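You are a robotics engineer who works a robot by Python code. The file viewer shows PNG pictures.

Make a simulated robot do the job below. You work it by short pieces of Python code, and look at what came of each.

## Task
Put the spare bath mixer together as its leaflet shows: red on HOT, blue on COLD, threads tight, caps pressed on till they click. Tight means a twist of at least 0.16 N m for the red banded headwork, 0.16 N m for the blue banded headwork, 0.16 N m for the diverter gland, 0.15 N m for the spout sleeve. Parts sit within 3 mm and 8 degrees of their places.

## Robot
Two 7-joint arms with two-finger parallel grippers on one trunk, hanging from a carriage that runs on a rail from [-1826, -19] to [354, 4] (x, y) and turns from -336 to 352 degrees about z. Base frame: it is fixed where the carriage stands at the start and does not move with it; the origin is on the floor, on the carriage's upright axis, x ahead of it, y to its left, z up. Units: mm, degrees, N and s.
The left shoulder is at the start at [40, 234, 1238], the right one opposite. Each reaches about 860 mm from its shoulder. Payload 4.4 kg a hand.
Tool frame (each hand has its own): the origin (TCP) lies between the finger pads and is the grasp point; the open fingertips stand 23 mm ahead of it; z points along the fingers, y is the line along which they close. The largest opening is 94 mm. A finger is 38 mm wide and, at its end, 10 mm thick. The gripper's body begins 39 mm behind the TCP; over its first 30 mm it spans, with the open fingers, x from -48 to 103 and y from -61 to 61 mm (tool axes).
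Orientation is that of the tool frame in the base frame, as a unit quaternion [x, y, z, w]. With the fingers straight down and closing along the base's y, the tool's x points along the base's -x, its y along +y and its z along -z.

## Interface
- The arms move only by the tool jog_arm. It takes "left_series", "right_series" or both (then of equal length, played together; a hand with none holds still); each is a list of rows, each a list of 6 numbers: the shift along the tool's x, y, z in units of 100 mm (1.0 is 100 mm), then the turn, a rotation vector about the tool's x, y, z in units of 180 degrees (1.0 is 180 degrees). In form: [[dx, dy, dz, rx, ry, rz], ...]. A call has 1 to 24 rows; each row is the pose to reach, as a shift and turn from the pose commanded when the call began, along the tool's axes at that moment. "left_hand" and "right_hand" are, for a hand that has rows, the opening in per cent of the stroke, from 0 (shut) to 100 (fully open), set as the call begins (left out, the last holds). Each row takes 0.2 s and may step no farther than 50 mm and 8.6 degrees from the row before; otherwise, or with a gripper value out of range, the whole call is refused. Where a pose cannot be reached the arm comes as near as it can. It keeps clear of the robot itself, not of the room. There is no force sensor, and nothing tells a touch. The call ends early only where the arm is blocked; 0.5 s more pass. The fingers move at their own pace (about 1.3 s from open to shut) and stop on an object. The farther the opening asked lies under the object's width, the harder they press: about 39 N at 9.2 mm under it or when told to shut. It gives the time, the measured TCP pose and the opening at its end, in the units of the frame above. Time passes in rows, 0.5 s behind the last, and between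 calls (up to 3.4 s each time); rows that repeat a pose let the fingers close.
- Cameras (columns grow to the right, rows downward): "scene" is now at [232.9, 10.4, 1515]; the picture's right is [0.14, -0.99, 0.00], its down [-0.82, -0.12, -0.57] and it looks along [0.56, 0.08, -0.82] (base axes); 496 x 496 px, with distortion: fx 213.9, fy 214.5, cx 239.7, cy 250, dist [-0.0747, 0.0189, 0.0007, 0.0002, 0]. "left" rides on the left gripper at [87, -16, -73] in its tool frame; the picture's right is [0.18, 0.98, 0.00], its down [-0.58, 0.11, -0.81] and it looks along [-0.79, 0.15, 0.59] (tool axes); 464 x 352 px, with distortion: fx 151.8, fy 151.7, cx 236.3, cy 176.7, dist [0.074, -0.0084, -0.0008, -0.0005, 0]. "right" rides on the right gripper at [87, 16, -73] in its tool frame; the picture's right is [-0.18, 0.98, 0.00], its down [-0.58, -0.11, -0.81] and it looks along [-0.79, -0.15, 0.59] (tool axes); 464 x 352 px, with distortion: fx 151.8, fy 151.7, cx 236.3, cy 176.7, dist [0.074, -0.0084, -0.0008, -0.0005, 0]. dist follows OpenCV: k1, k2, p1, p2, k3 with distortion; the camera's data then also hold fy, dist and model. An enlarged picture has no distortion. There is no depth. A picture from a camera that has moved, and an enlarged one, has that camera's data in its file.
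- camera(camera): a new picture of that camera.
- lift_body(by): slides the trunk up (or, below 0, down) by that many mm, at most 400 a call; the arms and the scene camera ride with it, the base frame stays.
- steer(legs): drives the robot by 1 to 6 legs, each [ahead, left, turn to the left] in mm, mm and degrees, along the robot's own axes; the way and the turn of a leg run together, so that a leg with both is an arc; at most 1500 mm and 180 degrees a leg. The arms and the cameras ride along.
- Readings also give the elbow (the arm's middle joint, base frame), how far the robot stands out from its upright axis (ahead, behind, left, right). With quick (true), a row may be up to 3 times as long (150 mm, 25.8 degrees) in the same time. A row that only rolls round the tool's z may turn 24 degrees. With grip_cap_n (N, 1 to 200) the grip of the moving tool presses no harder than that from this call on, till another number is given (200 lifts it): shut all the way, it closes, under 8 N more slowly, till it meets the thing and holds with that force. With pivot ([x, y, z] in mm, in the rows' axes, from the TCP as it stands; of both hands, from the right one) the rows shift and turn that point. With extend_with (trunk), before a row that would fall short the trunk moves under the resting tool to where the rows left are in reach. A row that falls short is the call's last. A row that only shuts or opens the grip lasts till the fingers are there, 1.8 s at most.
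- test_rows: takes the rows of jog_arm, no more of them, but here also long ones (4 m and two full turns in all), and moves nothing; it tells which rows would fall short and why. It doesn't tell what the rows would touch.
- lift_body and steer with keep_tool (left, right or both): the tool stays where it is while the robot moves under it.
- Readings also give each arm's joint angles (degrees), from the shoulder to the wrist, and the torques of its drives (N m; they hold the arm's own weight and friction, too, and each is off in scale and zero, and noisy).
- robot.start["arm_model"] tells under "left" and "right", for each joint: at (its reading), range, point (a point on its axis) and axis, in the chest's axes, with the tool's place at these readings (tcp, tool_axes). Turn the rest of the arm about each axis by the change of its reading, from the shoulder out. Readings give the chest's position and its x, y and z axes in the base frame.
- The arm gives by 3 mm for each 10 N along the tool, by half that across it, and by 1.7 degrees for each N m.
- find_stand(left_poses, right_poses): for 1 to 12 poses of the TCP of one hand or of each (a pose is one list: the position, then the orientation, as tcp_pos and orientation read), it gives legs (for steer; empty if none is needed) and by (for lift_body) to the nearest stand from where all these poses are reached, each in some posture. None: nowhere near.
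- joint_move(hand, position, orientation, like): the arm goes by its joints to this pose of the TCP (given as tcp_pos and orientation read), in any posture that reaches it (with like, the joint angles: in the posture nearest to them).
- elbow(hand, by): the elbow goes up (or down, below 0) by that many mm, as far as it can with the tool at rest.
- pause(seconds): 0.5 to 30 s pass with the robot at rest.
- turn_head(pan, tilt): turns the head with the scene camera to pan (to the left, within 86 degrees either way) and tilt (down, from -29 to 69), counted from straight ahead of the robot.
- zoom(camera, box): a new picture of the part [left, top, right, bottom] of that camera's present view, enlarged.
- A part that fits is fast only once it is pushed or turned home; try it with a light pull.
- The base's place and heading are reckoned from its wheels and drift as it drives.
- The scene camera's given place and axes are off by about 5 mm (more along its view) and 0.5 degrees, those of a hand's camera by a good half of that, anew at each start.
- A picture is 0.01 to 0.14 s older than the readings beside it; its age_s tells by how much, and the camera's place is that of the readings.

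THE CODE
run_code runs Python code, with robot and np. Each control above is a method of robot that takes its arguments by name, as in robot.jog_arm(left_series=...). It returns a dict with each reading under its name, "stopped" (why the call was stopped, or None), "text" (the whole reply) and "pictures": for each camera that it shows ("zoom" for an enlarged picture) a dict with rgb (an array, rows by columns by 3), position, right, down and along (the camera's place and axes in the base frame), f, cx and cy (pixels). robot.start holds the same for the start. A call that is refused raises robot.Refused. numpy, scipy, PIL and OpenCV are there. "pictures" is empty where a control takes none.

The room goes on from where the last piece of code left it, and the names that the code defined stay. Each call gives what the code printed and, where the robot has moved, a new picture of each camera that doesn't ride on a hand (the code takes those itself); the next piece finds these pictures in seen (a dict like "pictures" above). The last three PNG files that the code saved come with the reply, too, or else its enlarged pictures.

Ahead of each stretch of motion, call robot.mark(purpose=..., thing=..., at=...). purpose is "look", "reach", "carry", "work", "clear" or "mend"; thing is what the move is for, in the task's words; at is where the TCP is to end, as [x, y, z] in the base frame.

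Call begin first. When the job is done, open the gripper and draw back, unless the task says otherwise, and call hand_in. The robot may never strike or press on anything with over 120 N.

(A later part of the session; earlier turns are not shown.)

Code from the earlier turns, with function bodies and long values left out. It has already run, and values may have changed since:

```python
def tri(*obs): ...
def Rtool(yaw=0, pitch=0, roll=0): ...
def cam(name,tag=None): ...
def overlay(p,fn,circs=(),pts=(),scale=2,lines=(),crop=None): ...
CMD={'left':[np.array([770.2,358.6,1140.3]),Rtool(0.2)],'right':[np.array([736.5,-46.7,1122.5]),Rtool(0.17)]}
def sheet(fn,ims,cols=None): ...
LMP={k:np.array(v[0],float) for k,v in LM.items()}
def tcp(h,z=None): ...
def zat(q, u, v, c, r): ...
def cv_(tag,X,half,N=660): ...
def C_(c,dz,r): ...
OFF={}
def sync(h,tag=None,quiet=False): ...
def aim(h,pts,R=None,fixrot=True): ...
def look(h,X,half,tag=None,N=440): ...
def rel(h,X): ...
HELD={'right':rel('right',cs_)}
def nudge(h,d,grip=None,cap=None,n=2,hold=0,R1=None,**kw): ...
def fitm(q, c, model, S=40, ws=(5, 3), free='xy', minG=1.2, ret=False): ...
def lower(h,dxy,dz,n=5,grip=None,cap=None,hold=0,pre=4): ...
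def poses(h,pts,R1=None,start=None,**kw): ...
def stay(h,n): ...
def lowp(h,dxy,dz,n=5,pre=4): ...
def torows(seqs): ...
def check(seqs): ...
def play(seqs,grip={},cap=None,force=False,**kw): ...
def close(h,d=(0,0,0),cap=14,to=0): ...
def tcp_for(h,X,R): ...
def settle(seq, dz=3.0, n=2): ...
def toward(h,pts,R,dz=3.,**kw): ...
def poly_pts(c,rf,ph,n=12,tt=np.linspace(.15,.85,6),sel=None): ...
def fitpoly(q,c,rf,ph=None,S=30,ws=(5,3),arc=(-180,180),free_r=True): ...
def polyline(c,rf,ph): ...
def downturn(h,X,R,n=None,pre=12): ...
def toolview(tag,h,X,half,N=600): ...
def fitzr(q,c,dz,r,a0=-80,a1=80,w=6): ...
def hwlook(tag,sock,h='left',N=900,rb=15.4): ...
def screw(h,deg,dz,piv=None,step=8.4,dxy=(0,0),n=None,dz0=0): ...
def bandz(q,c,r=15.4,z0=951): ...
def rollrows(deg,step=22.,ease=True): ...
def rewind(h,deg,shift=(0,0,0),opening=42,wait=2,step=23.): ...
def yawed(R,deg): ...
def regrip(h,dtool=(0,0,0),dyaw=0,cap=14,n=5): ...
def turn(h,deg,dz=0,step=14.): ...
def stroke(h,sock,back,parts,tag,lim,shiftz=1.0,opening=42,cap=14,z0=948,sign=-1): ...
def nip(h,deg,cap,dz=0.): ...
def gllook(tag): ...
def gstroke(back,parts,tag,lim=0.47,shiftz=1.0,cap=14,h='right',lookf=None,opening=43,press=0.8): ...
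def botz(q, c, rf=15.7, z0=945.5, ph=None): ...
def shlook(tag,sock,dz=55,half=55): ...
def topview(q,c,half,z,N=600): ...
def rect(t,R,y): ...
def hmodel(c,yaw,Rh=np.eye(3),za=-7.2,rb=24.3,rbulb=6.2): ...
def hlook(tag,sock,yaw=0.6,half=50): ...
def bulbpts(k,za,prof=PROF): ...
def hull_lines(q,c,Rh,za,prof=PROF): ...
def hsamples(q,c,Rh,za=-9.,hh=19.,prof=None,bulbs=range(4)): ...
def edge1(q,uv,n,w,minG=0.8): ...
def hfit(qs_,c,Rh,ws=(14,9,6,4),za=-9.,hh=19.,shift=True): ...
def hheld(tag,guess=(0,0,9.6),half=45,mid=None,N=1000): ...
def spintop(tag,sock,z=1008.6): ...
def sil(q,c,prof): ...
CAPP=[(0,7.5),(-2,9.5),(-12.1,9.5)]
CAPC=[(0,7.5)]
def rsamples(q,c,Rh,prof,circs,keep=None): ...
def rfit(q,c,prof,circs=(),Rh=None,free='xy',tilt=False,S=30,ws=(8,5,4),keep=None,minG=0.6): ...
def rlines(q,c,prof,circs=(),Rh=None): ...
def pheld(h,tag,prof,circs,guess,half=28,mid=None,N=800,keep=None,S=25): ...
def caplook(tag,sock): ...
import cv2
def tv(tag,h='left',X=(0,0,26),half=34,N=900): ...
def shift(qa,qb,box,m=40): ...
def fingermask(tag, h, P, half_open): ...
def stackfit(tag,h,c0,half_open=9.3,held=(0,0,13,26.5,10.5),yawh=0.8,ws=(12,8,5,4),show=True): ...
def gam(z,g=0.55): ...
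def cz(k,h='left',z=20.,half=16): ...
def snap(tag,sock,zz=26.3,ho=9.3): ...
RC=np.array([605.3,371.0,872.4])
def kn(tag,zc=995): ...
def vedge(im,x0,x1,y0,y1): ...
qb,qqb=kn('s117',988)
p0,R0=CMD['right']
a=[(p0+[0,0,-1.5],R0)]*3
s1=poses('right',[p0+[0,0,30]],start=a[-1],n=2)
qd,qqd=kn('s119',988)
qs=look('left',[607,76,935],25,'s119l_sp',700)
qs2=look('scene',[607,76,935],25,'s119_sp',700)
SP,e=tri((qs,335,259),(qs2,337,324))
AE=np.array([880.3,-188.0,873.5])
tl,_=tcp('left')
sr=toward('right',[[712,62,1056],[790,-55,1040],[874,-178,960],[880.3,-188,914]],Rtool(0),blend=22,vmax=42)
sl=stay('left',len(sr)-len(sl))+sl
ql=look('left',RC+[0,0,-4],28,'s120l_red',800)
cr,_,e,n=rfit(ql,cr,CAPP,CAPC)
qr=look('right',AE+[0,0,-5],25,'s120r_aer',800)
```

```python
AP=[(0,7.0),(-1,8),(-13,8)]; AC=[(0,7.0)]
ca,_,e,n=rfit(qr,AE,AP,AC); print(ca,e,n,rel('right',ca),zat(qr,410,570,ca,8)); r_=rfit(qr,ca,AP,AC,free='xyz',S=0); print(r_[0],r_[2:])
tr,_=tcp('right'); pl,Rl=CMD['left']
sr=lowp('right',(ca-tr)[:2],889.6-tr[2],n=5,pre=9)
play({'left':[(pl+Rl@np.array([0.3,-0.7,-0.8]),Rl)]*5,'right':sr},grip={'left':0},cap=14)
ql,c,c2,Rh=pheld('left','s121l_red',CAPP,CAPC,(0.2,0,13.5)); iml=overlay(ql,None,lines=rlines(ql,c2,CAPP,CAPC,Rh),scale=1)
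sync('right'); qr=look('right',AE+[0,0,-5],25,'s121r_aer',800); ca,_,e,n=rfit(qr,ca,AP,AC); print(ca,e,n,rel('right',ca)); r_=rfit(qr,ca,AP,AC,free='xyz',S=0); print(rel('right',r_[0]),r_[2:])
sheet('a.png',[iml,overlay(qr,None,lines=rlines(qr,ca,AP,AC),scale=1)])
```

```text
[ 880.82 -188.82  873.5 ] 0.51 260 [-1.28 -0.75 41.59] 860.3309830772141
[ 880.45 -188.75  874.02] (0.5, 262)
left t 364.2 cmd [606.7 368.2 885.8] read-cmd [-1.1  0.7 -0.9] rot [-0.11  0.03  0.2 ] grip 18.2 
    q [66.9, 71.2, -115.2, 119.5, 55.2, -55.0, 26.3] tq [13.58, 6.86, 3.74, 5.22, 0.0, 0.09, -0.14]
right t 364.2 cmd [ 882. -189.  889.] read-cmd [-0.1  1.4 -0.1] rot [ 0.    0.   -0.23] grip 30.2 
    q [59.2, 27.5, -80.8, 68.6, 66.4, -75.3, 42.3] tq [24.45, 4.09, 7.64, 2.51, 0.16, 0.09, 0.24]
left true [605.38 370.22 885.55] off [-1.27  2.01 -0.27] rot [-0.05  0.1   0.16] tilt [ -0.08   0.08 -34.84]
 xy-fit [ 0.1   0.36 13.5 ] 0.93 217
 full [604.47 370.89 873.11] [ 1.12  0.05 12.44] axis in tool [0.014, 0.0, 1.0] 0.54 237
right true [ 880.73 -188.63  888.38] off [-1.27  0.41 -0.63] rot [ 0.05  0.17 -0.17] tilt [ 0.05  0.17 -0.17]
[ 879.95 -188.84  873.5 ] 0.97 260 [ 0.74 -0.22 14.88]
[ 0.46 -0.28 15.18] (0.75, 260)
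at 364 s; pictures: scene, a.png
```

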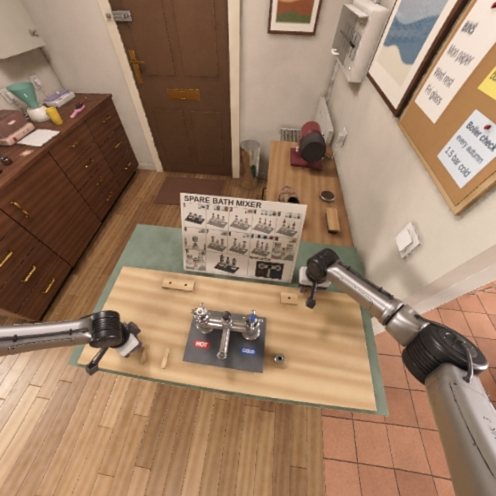

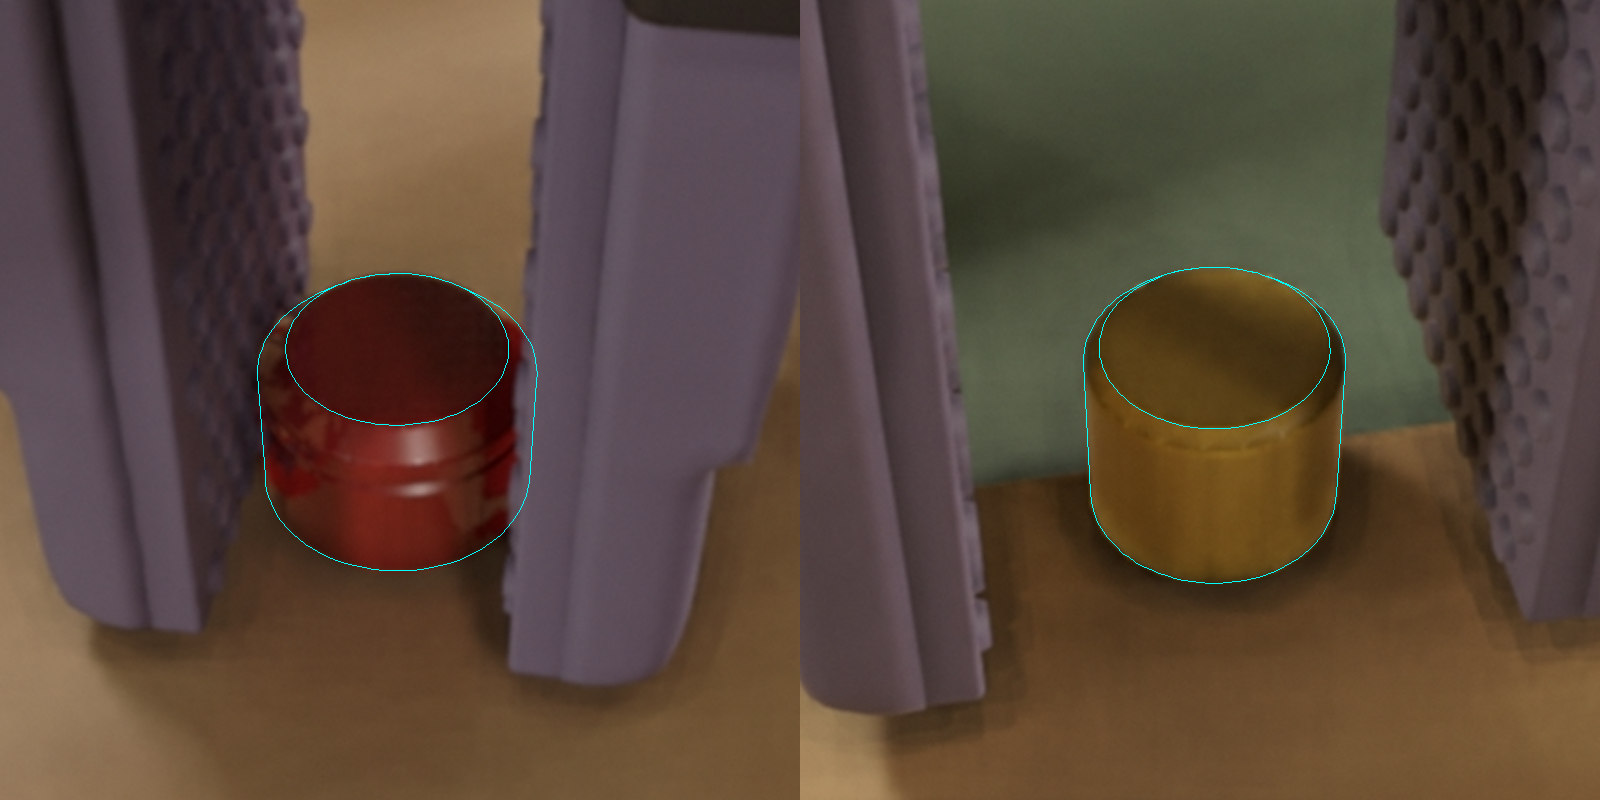

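```python
HELD['left']=np.array([0.7,0.2,12.9])
OFF['left']=(np.array([-0.5,1.6,-0.8]),OFF['left'][1])
RB=Rtool(-35); X=tcp_for('left',[702.5,152.5,1008.6+17+12.1],RB); print(X)
robot.mark(purpose='carry',thing='red cap',at=[float(x) for x in X.round(1)])
seq=toward('left',[[606,369,945],[660,250,1040],[X[0]-3,X[1]+7,1064],X],RB,blend=22,vmax=38)
pr,Rr=CMD['right']; sr=[(pr+Rr@np.array([0.3,-0.1,-1.5]),Rr)]*len(seq)
print(len(seq),[s[0].round(0) for s in seq])
play({'left':seq,'right':sr},grip={'right':0},cap=14)
q,c,c2,Rh=pheld('left','s122l_hot',CAPP,CAPC,HELD['left'],half=38,mid=np.array([702.5,152.5,1016.]),N=1000)
cc,im=spintop('s122l_hot','hot'); print('tip in tool',rel('left',cc))
ch,Rhh,im2=stackfit('s122l_hot','left',(0.5,0.2,50.5))
qr,c_,c2_,Rh_=pheld('right','s122r_aer',AP,AC,(0.3,0,16.5),half=25)
sheet('a.png',[overlay(q,None,[C_(cc,0,2.5)],lines=rlines(q,c2,CAPP,CAPC,Rh),scale=0.9),overlay(qr,None,lines=rlines(qr,c2_,AP,AC,Rh_),scale=1)])
sheet('b.png',[im2,cz('s121l_red'),cz('s122l_hot')])
```

```text
[ 702.96  151.93 1050.6 ]
14 [array([607., 368., 894.]), array([607., 368., 913.]), array([608., 363., 944.]), array([619., 340., 968.]), array([631., 314., 988.]), array([ 643.,  288., 1009.]), array([ 654.,  262., 1030.]), array([ 667.,  232., 1045.]), array([ 681.,  201., 1053.]), array([ 694.,  173., 1061.]), array([ 701.,  156., 1059.]), array([ 703.,  150., 1054.]), array([ 703.,  150., 1053.]), array([ 703.,  150., 1051.])]
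left t 367.3 cmd [ 703.5  150.3 1051.4] read-cmd [-1.3  2.   0.3] rot [-0.16  0.14  0.36] grip 18.2 
    q [82.8, 41.5, -100.6, 121.8, 77.2, -79.8, 46.9] tq [22.83, 1.65, 5.46, 3.48, -0.02, 0.23, -0.08]
right t 367.3 cmd [ 881.7 -189.1  890.5] read-cmd [0.1 1.7 1.5] rot [ 0.    0.   -0.23] grip 14.8 
    q [59.2, 27.6, -80.7, 68.7, 66.3, -75.3, 42.2] tq [24.33, 3.58, 7.73, 2.33, 0.21, 0.14, 0.17]
left true [ 702.91  151.57 1051.25] off [-0.55  1.23 -0.15] rot [-0.17  0.16  0.28] tilt [ -0.14   0.02 -34.88]
 xy-fit [ 0.74  0.18 12.9 ] 0.97 205
 full [ 702.43  152.13 1038.39] [ 0.72  0.22 12.86] axis in tool [0.015, -0.008, 1.0] 0.88 209
tip [ 703.04  151.91 1008.6 ] [2.63] 0.6365935294322789
tip in tool [ 0.1   0.46 42.65]
s122l_hot hub top in tool [ 0.1   0.85 51.02] sd [0.13 0.05 0.21] res 1.06 223
right true [ 879.6  -189.45  890.51] off [-2.1  -0.31  0.  ] rot [ 0.01  0.16 -0.02] tilt [ 0.01  0.16 -0.02]
 xy-fit [ 0.82  0.27 16.5 ] 1.07 228
 full [ 879.39 -189.3   873.33] [ 0.16  0.14 17.18] axis in tool [0.004, 0.001, 1.0] 0.52 223
at 367 s; pictures: scene, a.png, b.png
```

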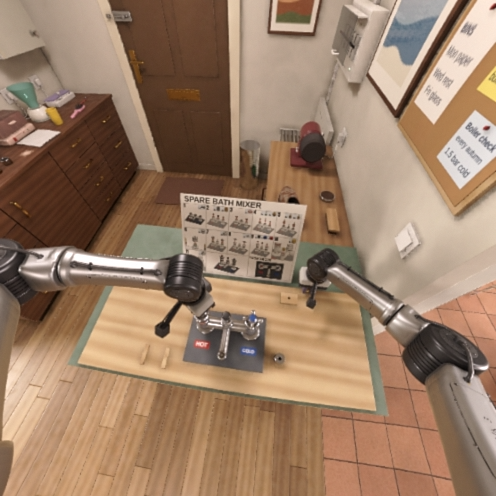

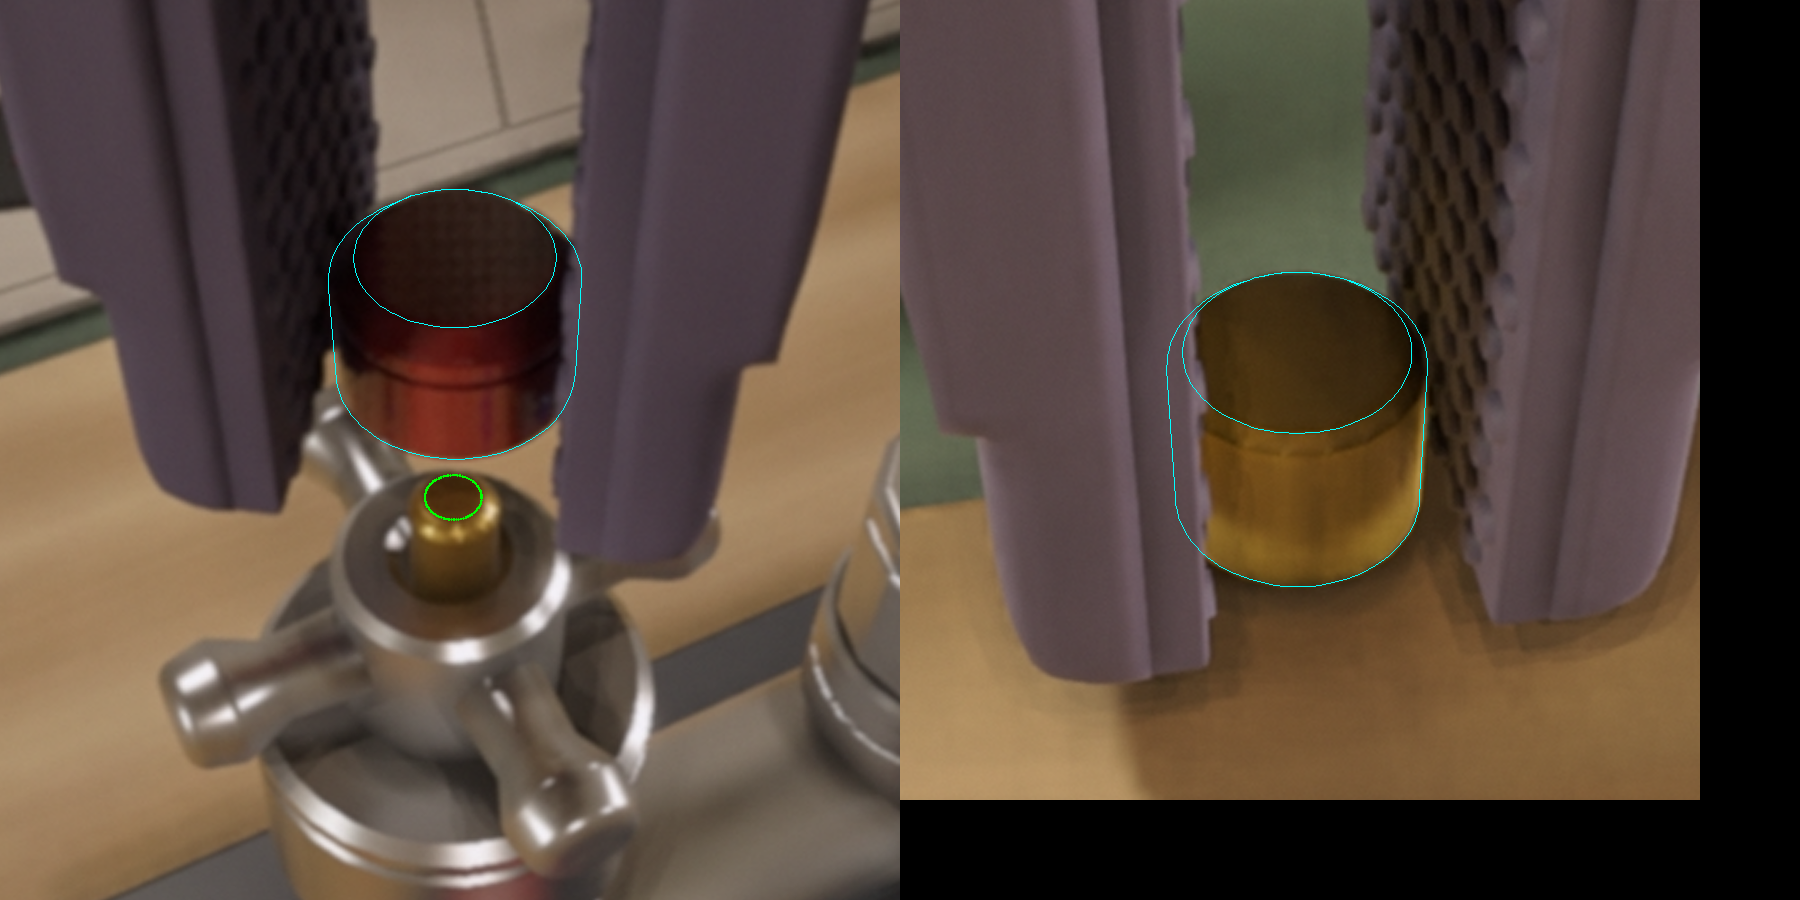

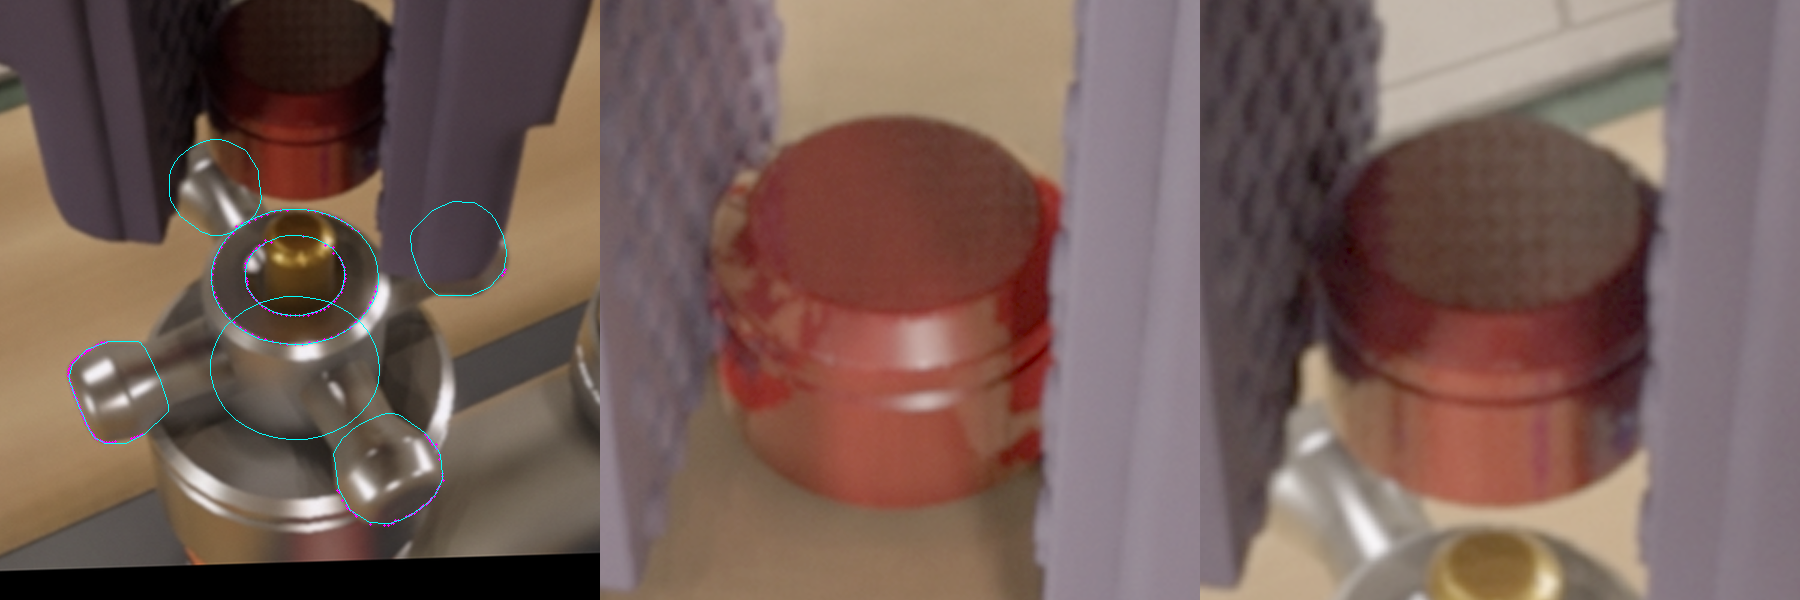

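```python
p,R=CMD['left']; d=R@np.array([-0.5,0.2,0])
robot.mark(purpose='carry',thing='red cap',at=[703.3,151.6,1028.5])
play({'left':[(p+d+[0,0,-z],R) for z in (3,9,14,17.5,20,22.5)]},grip={'left':0},cap=39)
snap('s123l_hot','hot',28.5)
sheet('a.png',[cz('s122l_hot'),cz('s123l_hot')])
```

```text
left t 369.0 cmd [ 704.   150.2 1028.9] read-cmd [ 0.2  1.4 -2.2] rot [-0.12  0.25  0.25] grip 18.0 
    q [80.4, 41.0, -101.7, 120.2, 74.6, -78.3, 46.5] tq [22.2, 0.29, 5.09, 3.05, -0.13, 0.61, -0.06]
left true [ 702.67  151.48 1028.78] off [-1.32  1.27 -0.12] rot [-0.13  0.34  0.4 ] tilt [ -0.15   0.2  -34.76]
s123l_hot hub top in tool [ 1.53  0.8  25.65] sd [0.27 0.05 0.44] res 0.89 95
at 369 s; pictures: scene, a.png
```

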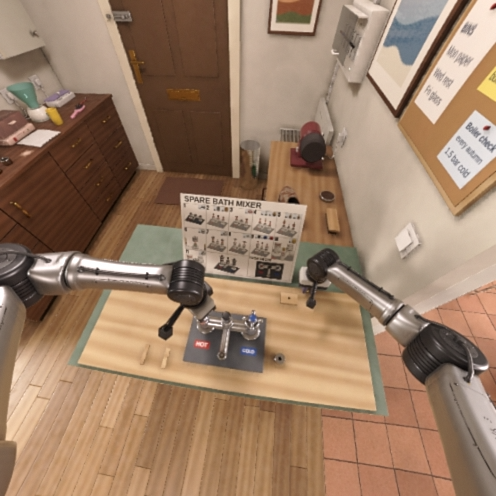

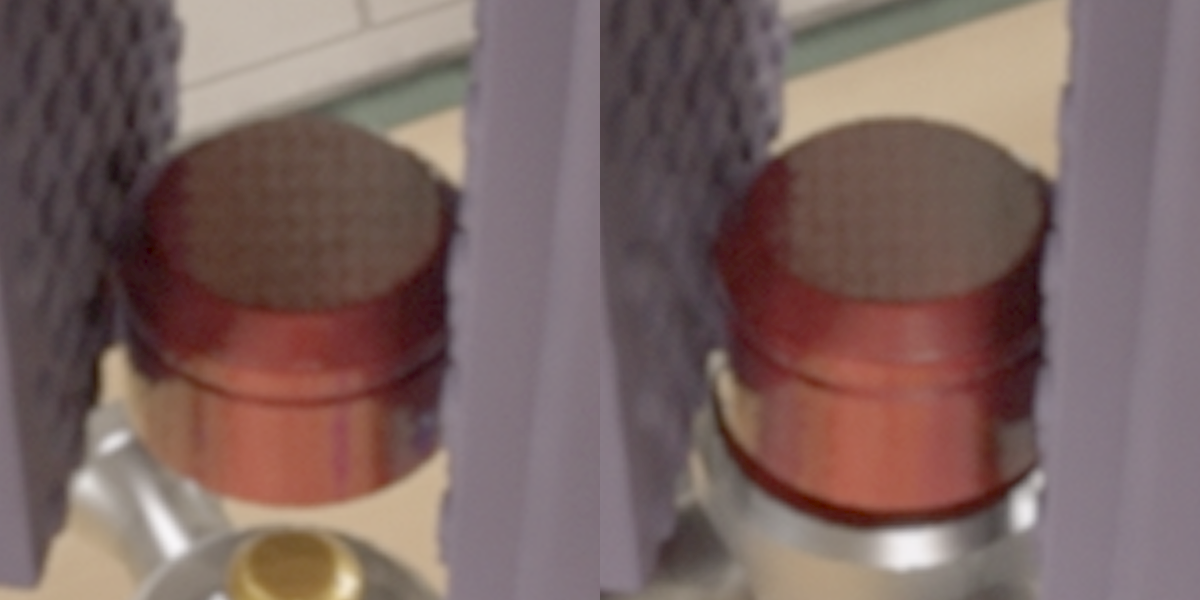

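```python
p,R=CMD['left']; g=p+R@np.array([0.5,0.3,0.8])
robot.mark(purpose='mend',thing='red cap (let it settle level on the spindle)',at=[702.8,151.8,1026.5])
play({'left':[(p,R),(g,R)]},grip={'left':24})
c,Rh,im=snap('s124l_hot','hot',26,12)
sheet('a.png',[im,cz('s123l_hot'),cz('s124l_hot')])
```

```text
left t 369.9 cmd [ 703.7  150.7 1028.1] read-cmd [ 1.3  1.7 -0.5] rot [-0.12  0.25  0.25] grip 23.8 
    q [80.3, 41.0, -101.7, 120.1, 74.5, -78.2, 46.4] tq [23.84, 1.48, 5.54, 4.0, 0.04, 0.03, -0.06]
left true [ 704.61  151.49 1027.29] off [ 0.86  0.74 -0.81] rot [-0.1   0.17  0.3 ] tilt [ -0.07   0.05 -34.86]
s124l_hot hub top in tool [-0.3  -0.19 26.34] sd [0.25 0.09 0.44] res 1.12 66
at 370 s; pictures: scene, a.png
```

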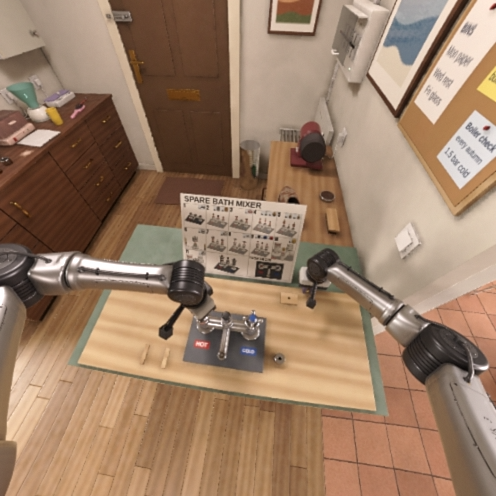

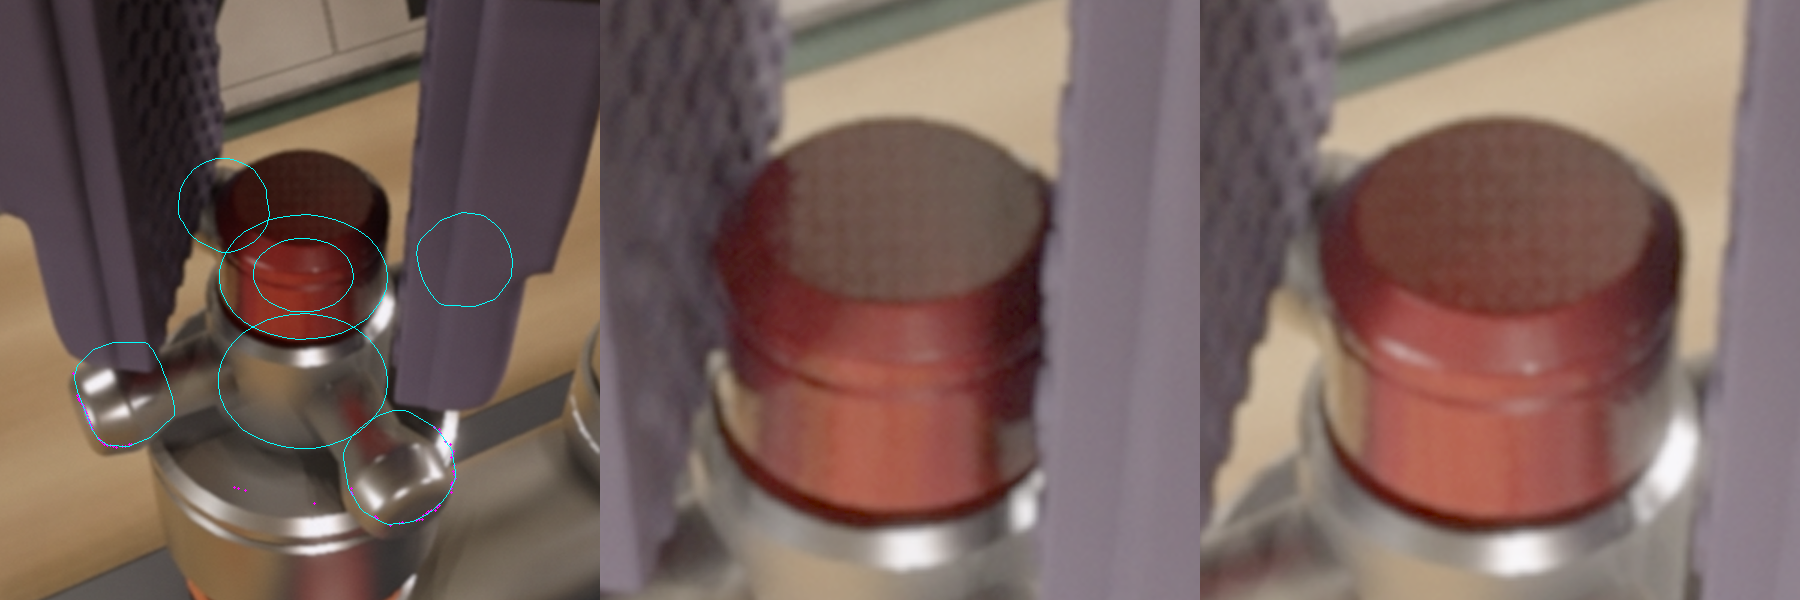

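```python
p,R=CMD['left']
robot.mark(purpose='work',thing='red cap',at=[703.2,152.0,1026.0])
g=p+R@np.array([0,-0.1,0.4])
play({'left':[(g,R)]*4+[(g+[0,0,-z],R) for z in (3,6.5,9.5,12)]},grip={'left':0},cap=39)
c,Rh,im=snap('s125l_hot','hot',25.5)
sheet('a.png',[im,cz('s124l_hot'),cz('s125l_hot')])
```

```text
left t 372.3 cmd [ 703.7  150.7 1015.7] read-cmd [-1.2  1.8 10.2] rot [-0.23  0.28  0.14] grip 17.9 
    q [79.9, 40.9, -101.7, 120.0, 74.2, -78.1, 46.2] tq [13.6, 2.97, 0.61, -3.64, -1.08, 0.46, -0.1]
left true [ 702.84  152.52 1025.21] off [-0.85  1.86  9.51] rot [-0.2   0.35  0.06] tilt [ -0.22   0.19 -35.1 ]
s125l_hot hub top in tool [ 0.37  0.72 24.78] sd [0.15 0.06 0.32] res 1.07 100
at 372 s; pictures: scene, a.png
```

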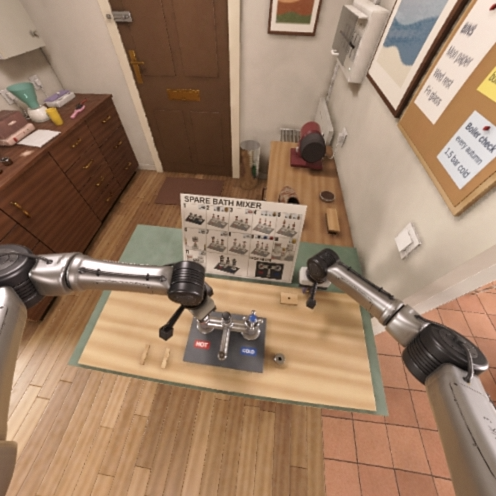

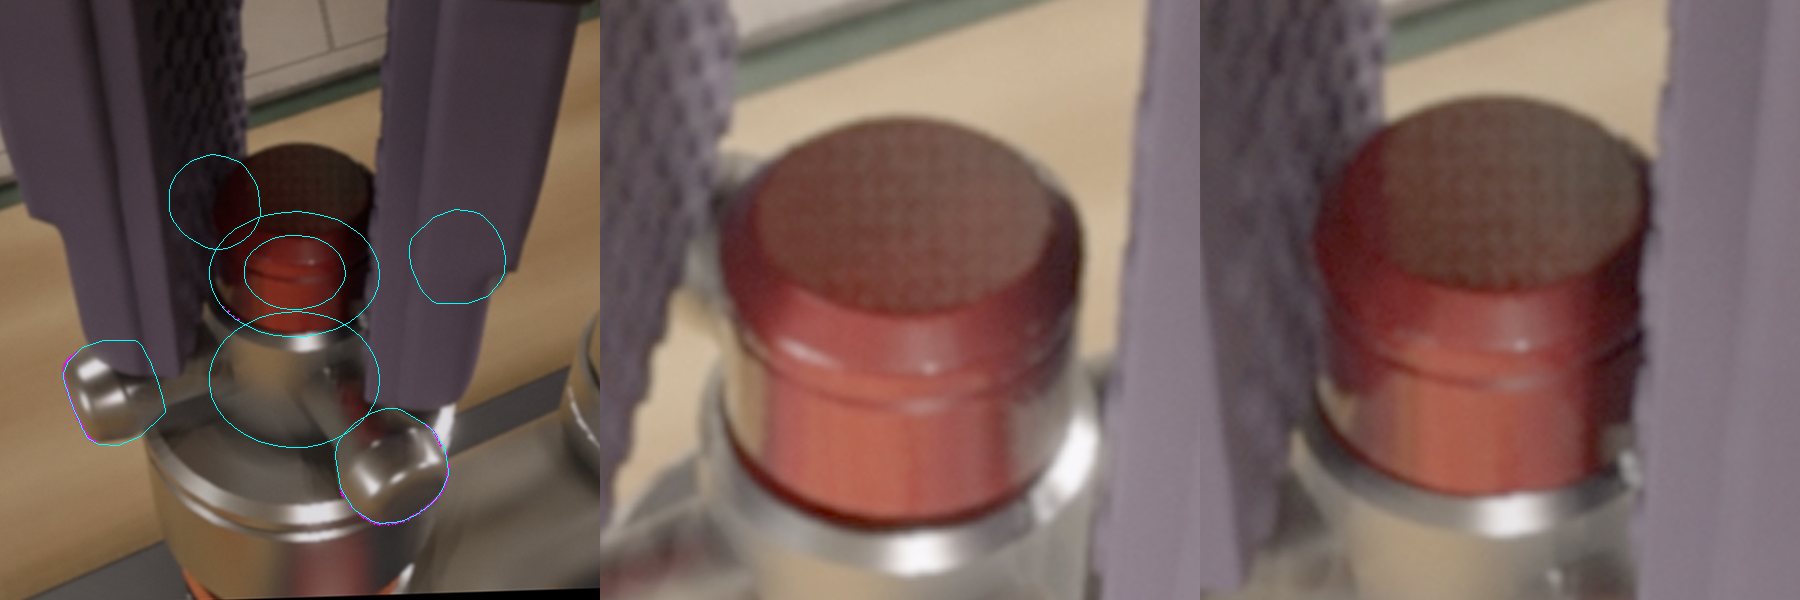

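```python
p,R=CMD['left']
robot.mark(purpose='work',thing='red cap (light pull)',at=[703.0,152.2,1029.5])
play({'left':[(np.r_[p[:2],z],R) for z in (1020,1024,1026.0)]})
p,R=CMD['left']
play({'left':[(p,R)]*2+[(p+[0,0,z],R) for z in (1.5,3,4.5)]},grip={'left':0},cap=1.5)
c,Rh,im=snap('s126l_hot','hot',28,9.6)
sheet('a.png',[im,cz('s125l_hot'),cz('s126l_hot')])
```

```text
left t 373.1 cmd [ 703.7  150.7 1026. ] read-cmd [-1.3  1.8 -0.1] rot [-0.38  0.21  0.14] grip 17.8 
    q [79.9, 41.1, -101.6, 120.2, 74.1, -78.2, 46.3] tq [22.83, 2.77, 5.29, 3.6, 0.01, -0.46, 0.0]
left t 374.5 cmd [ 703.7  150.7 1030.5] read-cmd [-0.3  1.8 -2.3] rot [0.02 0.32 0.14] grip 18.7 
    q [80.2, 41.1, -101.3, 120.3, 74.6, -78.7, 46.3] tq [25.58, 1.95, 6.53, 3.55, -0.05, -0.06, -0.12]
left true [ 703.4   151.99 1029.5 ] off [-0.29  1.33 -1.  ] rot [-0.02  0.35  0.17] tilt [ -0.05   0.25 -34.99]
s126l_hot hub top in tool [-0.38  0.69 27.73] sd [0.11 0.05 0.18] res 0.8 108
at 375 s; pictures: scene, a.png
```

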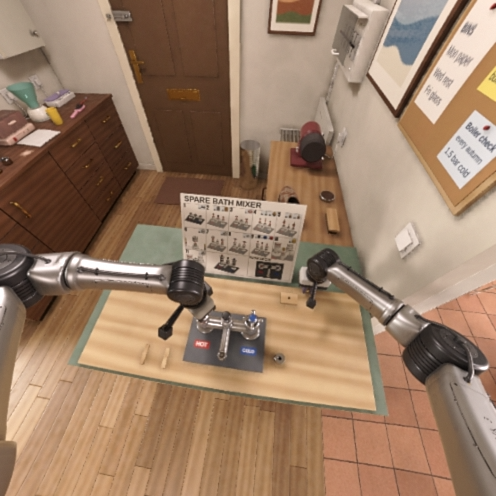

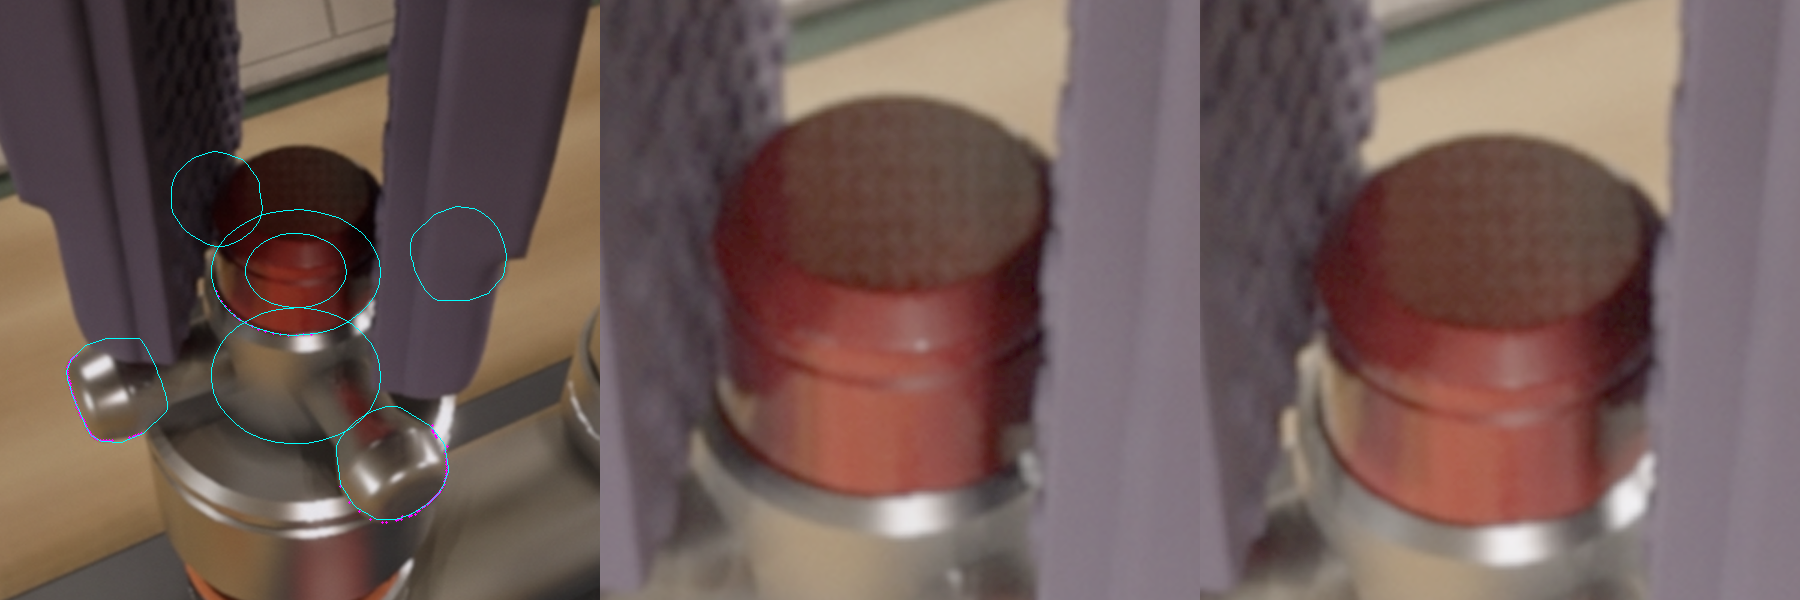

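```python
p0,R0=CMD['left']
robot.mark(purpose='clear',thing='red cap on HOT',at=[703.5,151.5,1050.0])
a=[(p0,R0)]*2
s1=poses('left',[p0+[0,0,20]],start=a[-1],n=2)
play({'left':a+s1},grip={'left':32},cap=14)
HELD['right']=np.array([0.3,0.15,17.05])
OFF['left']=(np.array([0.,1.5,0.]),np.eye(3)); OFF['right']=(np.array([-0.7,0.0,-0.3]),np.eye(3))
X=tcp_for('right',SP+[0,0,13+13],Rtool(0)); print(X)
sl=toward('left',[[695,175,1058],[650,265,1030],[600,340,940]],Rtool(-42),blend=25,vmax=36)
sr=toward('right',[[879,-189,945],[760,-160,995],[635,-90,1008],[X[0]+1,X[1]-12,1002],X],Rtool(0),blend=25,vmax=40)
sl=sl+[sl[-1]]*(len(sr)-len(sl))
for a_,b_ in zip(sl,sr): print(a_[0].round(0),b_[0].round(0))
robot.mark(purpose='carry',thing='aerator (right); left draws back',at=[float(x) for x in X.round(1)])
play({'left':sl,'right':sr})
q,c,c2,Rh=pheld('right','s127r_sp',AP,AC,HELD['right'],half=32,mid=SP+[0,0,10],N=1000)
sync('left'); qq=look('left',SP+[0,0,12],25,'s127l_sp',900)
sheet('a.png',[overlay(q,None,[C_(SP,0,12),C_(SP,0,8.5)],lines=rlines(q,c2,AP,AC,Rh),scale=0.9),overlay(qq,None,[C_(SP,0,12)],lines=rlines(qq,c2,AP,AC,Rh),scale=1)])
```

```text
left t 376.0 cmd [ 703.7  150.7 1050.5] read-cmd [-0.9  2.3  0.4] rot [-0.12 -0.12  0.25] grip 31.6 
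    q [82.7, 41.5, -100.8, 121.8, 76.7, -79.7, 46.9] tq [23.56, 1.56, 5.42, 3.39, -0.01, -0.05, -0.01]
[608.3   76.15 984.57]
[ 701.  157. 1053.] [ 881. -189.  899.]
[ 694.  175. 1055.] [ 881. -189.  919.]
[ 681.  202. 1049.] [ 868. -186.  948.]
[ 666.  232. 1040.] [ 836. -178.  964.]
[ 651.  261. 1028.] [ 802. -170.  978.]
[ 637.  284. 1007.] [ 769. -161.  991.]
[623. 304. 983.] [ 736. -146.  998.]
[611. 323. 961.] [ 703. -128. 1001.]
[603. 334. 948.] [ 671. -110. 1005.]
[600. 338. 943.] [ 641.  -88. 1007.]
[600. 338. 941.] [ 630.  -53. 1007.]
[600. 338. 940.] [ 623.  -17. 1005.]
[600. 338. 940.] [ 617.   20. 1004.]
[600. 338. 940.] [ 612.   52. 1002.]
[600. 338. 940.] [610.  71. 994.]
[600. 338. 940.] [609.  76. 988.]
[600. 338. 940.] [609.  76. 986.]
[600. 338. 940.] [609.  76. 985.]
left t 379.9 cmd [600.  338.5 940. ] read-cmd [-2.1  0.9  0.8] rot [-0.07  0.15 -0.09] grip 31.6 
    q [71.3, 72.6, -113.1, 129.1, 57.2, -63.4, 23.3] tq [13.09, 5.82, 3.65, 5.63, 0.07, 0.13, -0.08]
right t 379.9 cmd [609.   76.1 984.9] read-cmd [ 0.5  1.2 -0.6] rot [ 0.    0.   -0.11] grip 14.8 
    q [55.7, 7.1, -87.7, 111.1, 57.2, -99.6, 100.7] tq [17.87, -1.7, 8.05, 3.32, 0.16, 0.21, 0.14]
right true [607.08  76.13 983.94] off [-1.92 -0.02 -0.94] rot [-0.08  0.1  -0.03] tilt [-0.08  0.1  -0.03]
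 xy-fit [ 0.35  0.09 17.05] 0.95 237
 full [606.66  76.25 966.95] [ 0.39  0.15 16.99] axis in tool [0.004, -0.007, 1.0] 0.56 230
left true [598.14 339.99 940.04] off [-1.86  1.49  0.04] rot [-0.2   0.14 -0.02] tilt [ -0.25   0.06 -42.02]
at 380 s; pictures: scene, a.png
```

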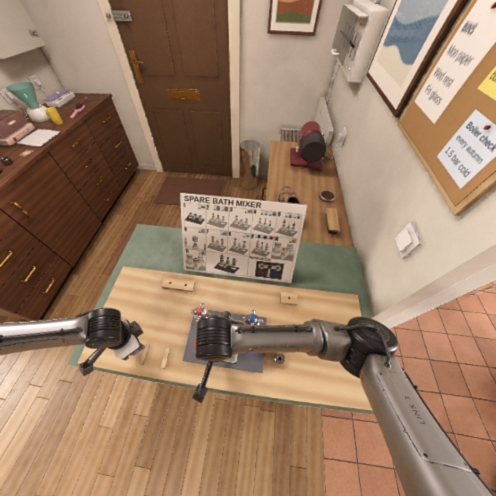

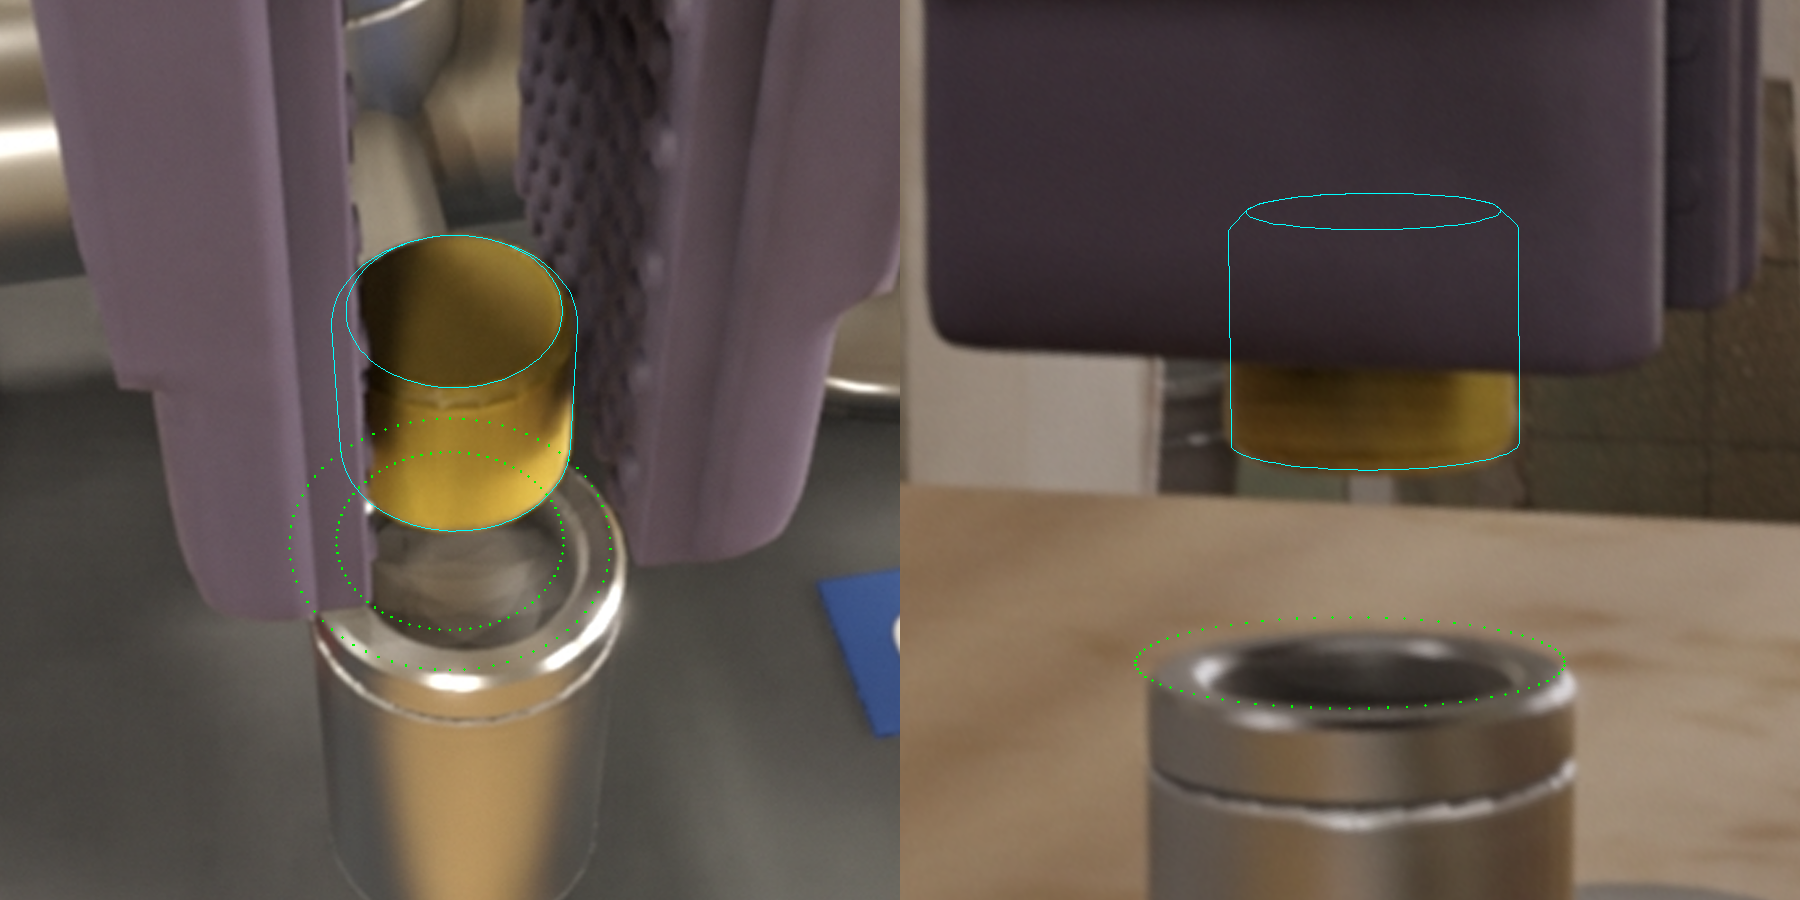

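```python
SPM=[(0,9.3,-100,20),(0,11.3,-100,20)]
SPP=[(0,11.3),(-0.7,12),(-25,12)]
for z in (941.3,):
    cs,e,n=fitm(q,[606.5,75,z],[(0,9.3,-60,110),(-0.7,12,20,110),(-5.3,12,-60,80)],S=12); print(cs,e,n,'need',cs-(c2-Rh[:,2]*13))
im=overlay(q,None,[C_(cs,0,9.3),C_(cs,-0.7,12),C_(cs,-5.3,12)],scale=0.9)
tr,Rr=tcp('right'); q3=look('left',tr+[-30,0,40],100,'s127l_hand',1000)
def box(t,R,x0,x1,y0,y1,z): return np.array([t+R@np.array(v) for v in [(x0,y0,z),(x1,y0,z),(x1,y1,z),(x0,y1,z),(x0,y0,z)]])
sheet('a.png',[im,overlay(q3,None,lines=[box(tr,Rr,-48,48,-61,61,-39),box(tr,Rr,70,103,0,32,-57)],scale=1)])
```

```text
[606.64  75.38 941.3 ] 0.69 150 need [  0.05  -0.76 -12.65]
at 380 s; pictures: a.png
```

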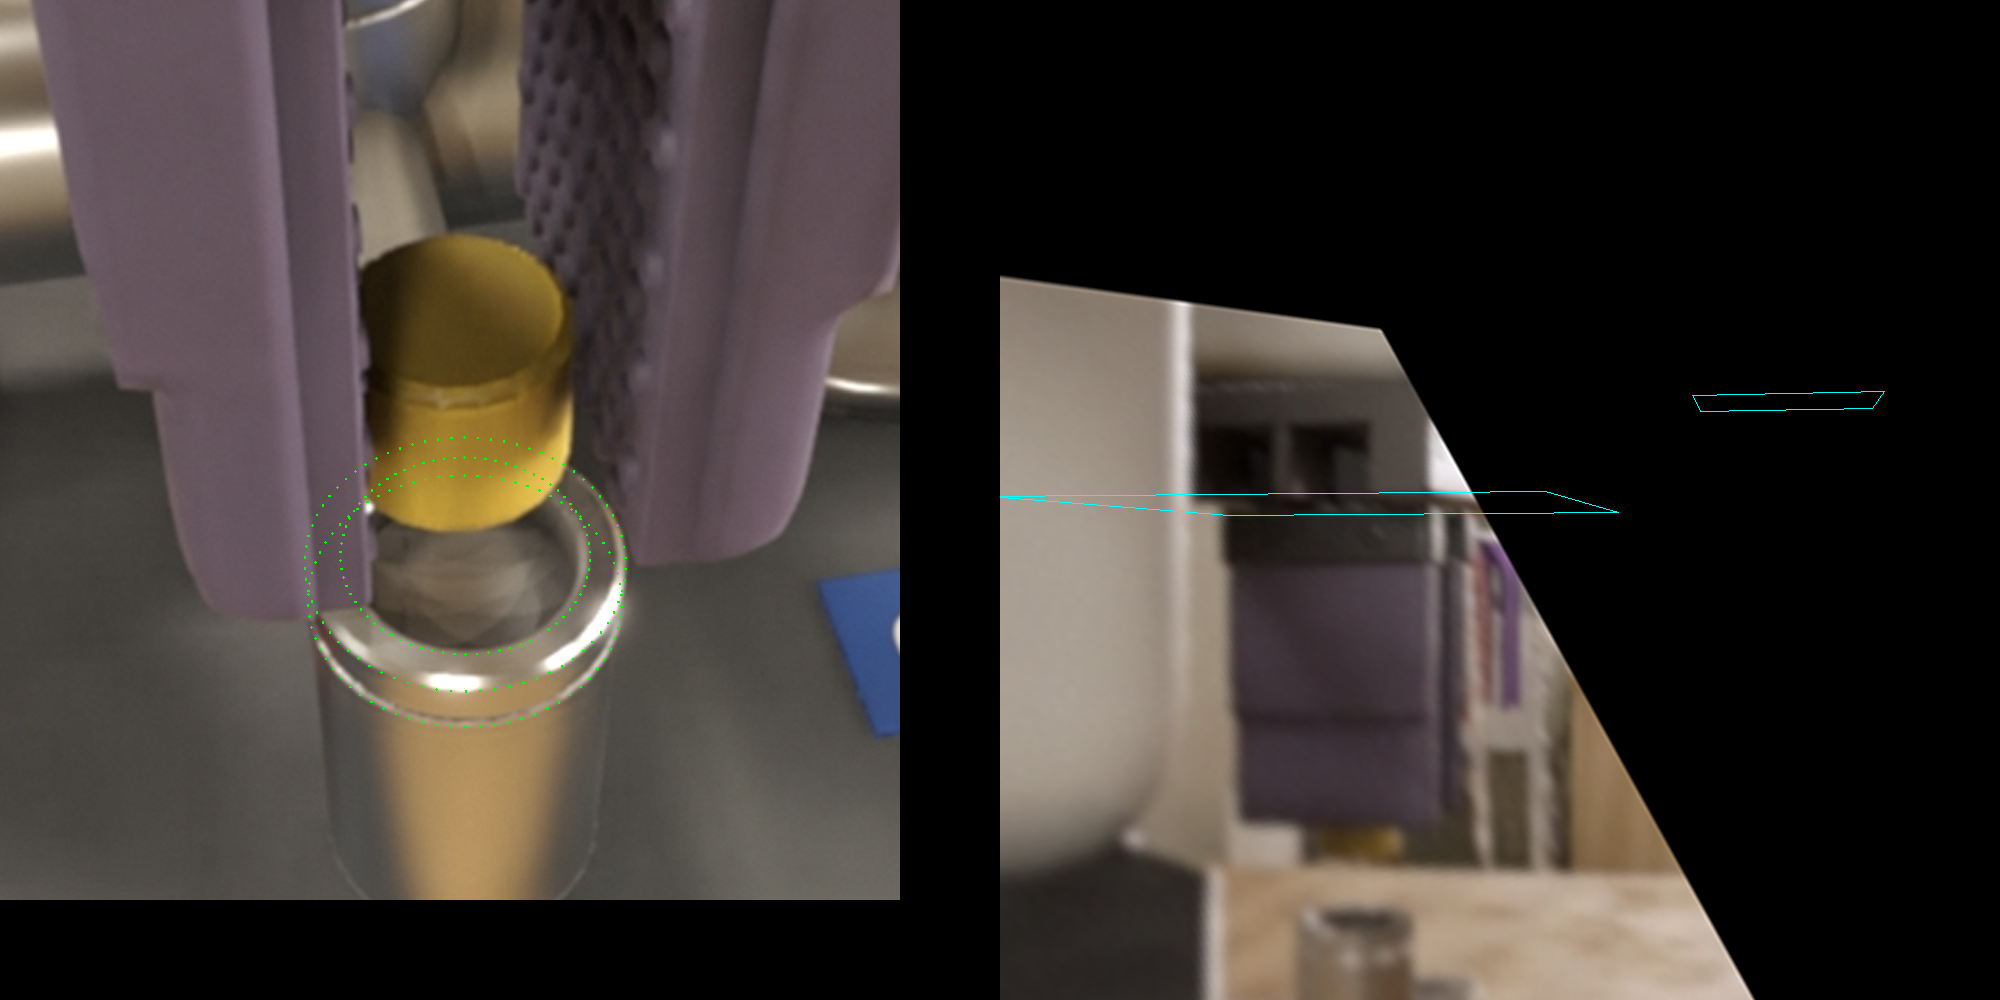

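```python
p,R=CMD['right']; d=np.array([0.4,-0.7,0])
robot.mark(purpose='carry',thing='aerator',at=[607.5,75.4,966.8])
play({'right':[(p+d+[0,0,-z],R) for z in (3,8,11.5,14.5,17)]})
q,c,c2,Rh=pheld('right','s128r_sp',AP,AC,HELD['right'],half=28,mid=SP+[0,0,5],N=900)
sync('left'); qq=look('left',SP+[0,0,5],25,'s128l_sp',900)
sheet('a.png',[q,qq])
```

```text
right t 381.2 cmd [609.4  75.4 967.9] read-cmd [-0.3  0.9 -0.9] rot [ 0.    0.   -0.23] grip 14.8 
    q [54.6, 7.5, -88.8, 109.8, 55.6, -98.0, 99.7] tq [17.81, -1.72, 7.36, 3.82, 0.16, 0.23, 0.11]
right true [608.7   75.94 967.48] off [-0.7   0.49 -0.4 ] rot [-0.1   0.07 -0.07] tilt [-0.1   0.07 -0.07]
 xy-fit [ 0.32  0.07 17.05] 1.0 201
 full [608.74  75.9  950.04] [-0.06 -0.01 17.44] axis in tool [0.002, -0.027, 1.0] 0.89 206
left true [598.15 340.   940.04] off [-1.85  1.5   0.04] rot [-0.2   0.13 -0.02] tilt [ -0.24   0.06 -42.02]
at 381 s; pictures: scene, a.png
```

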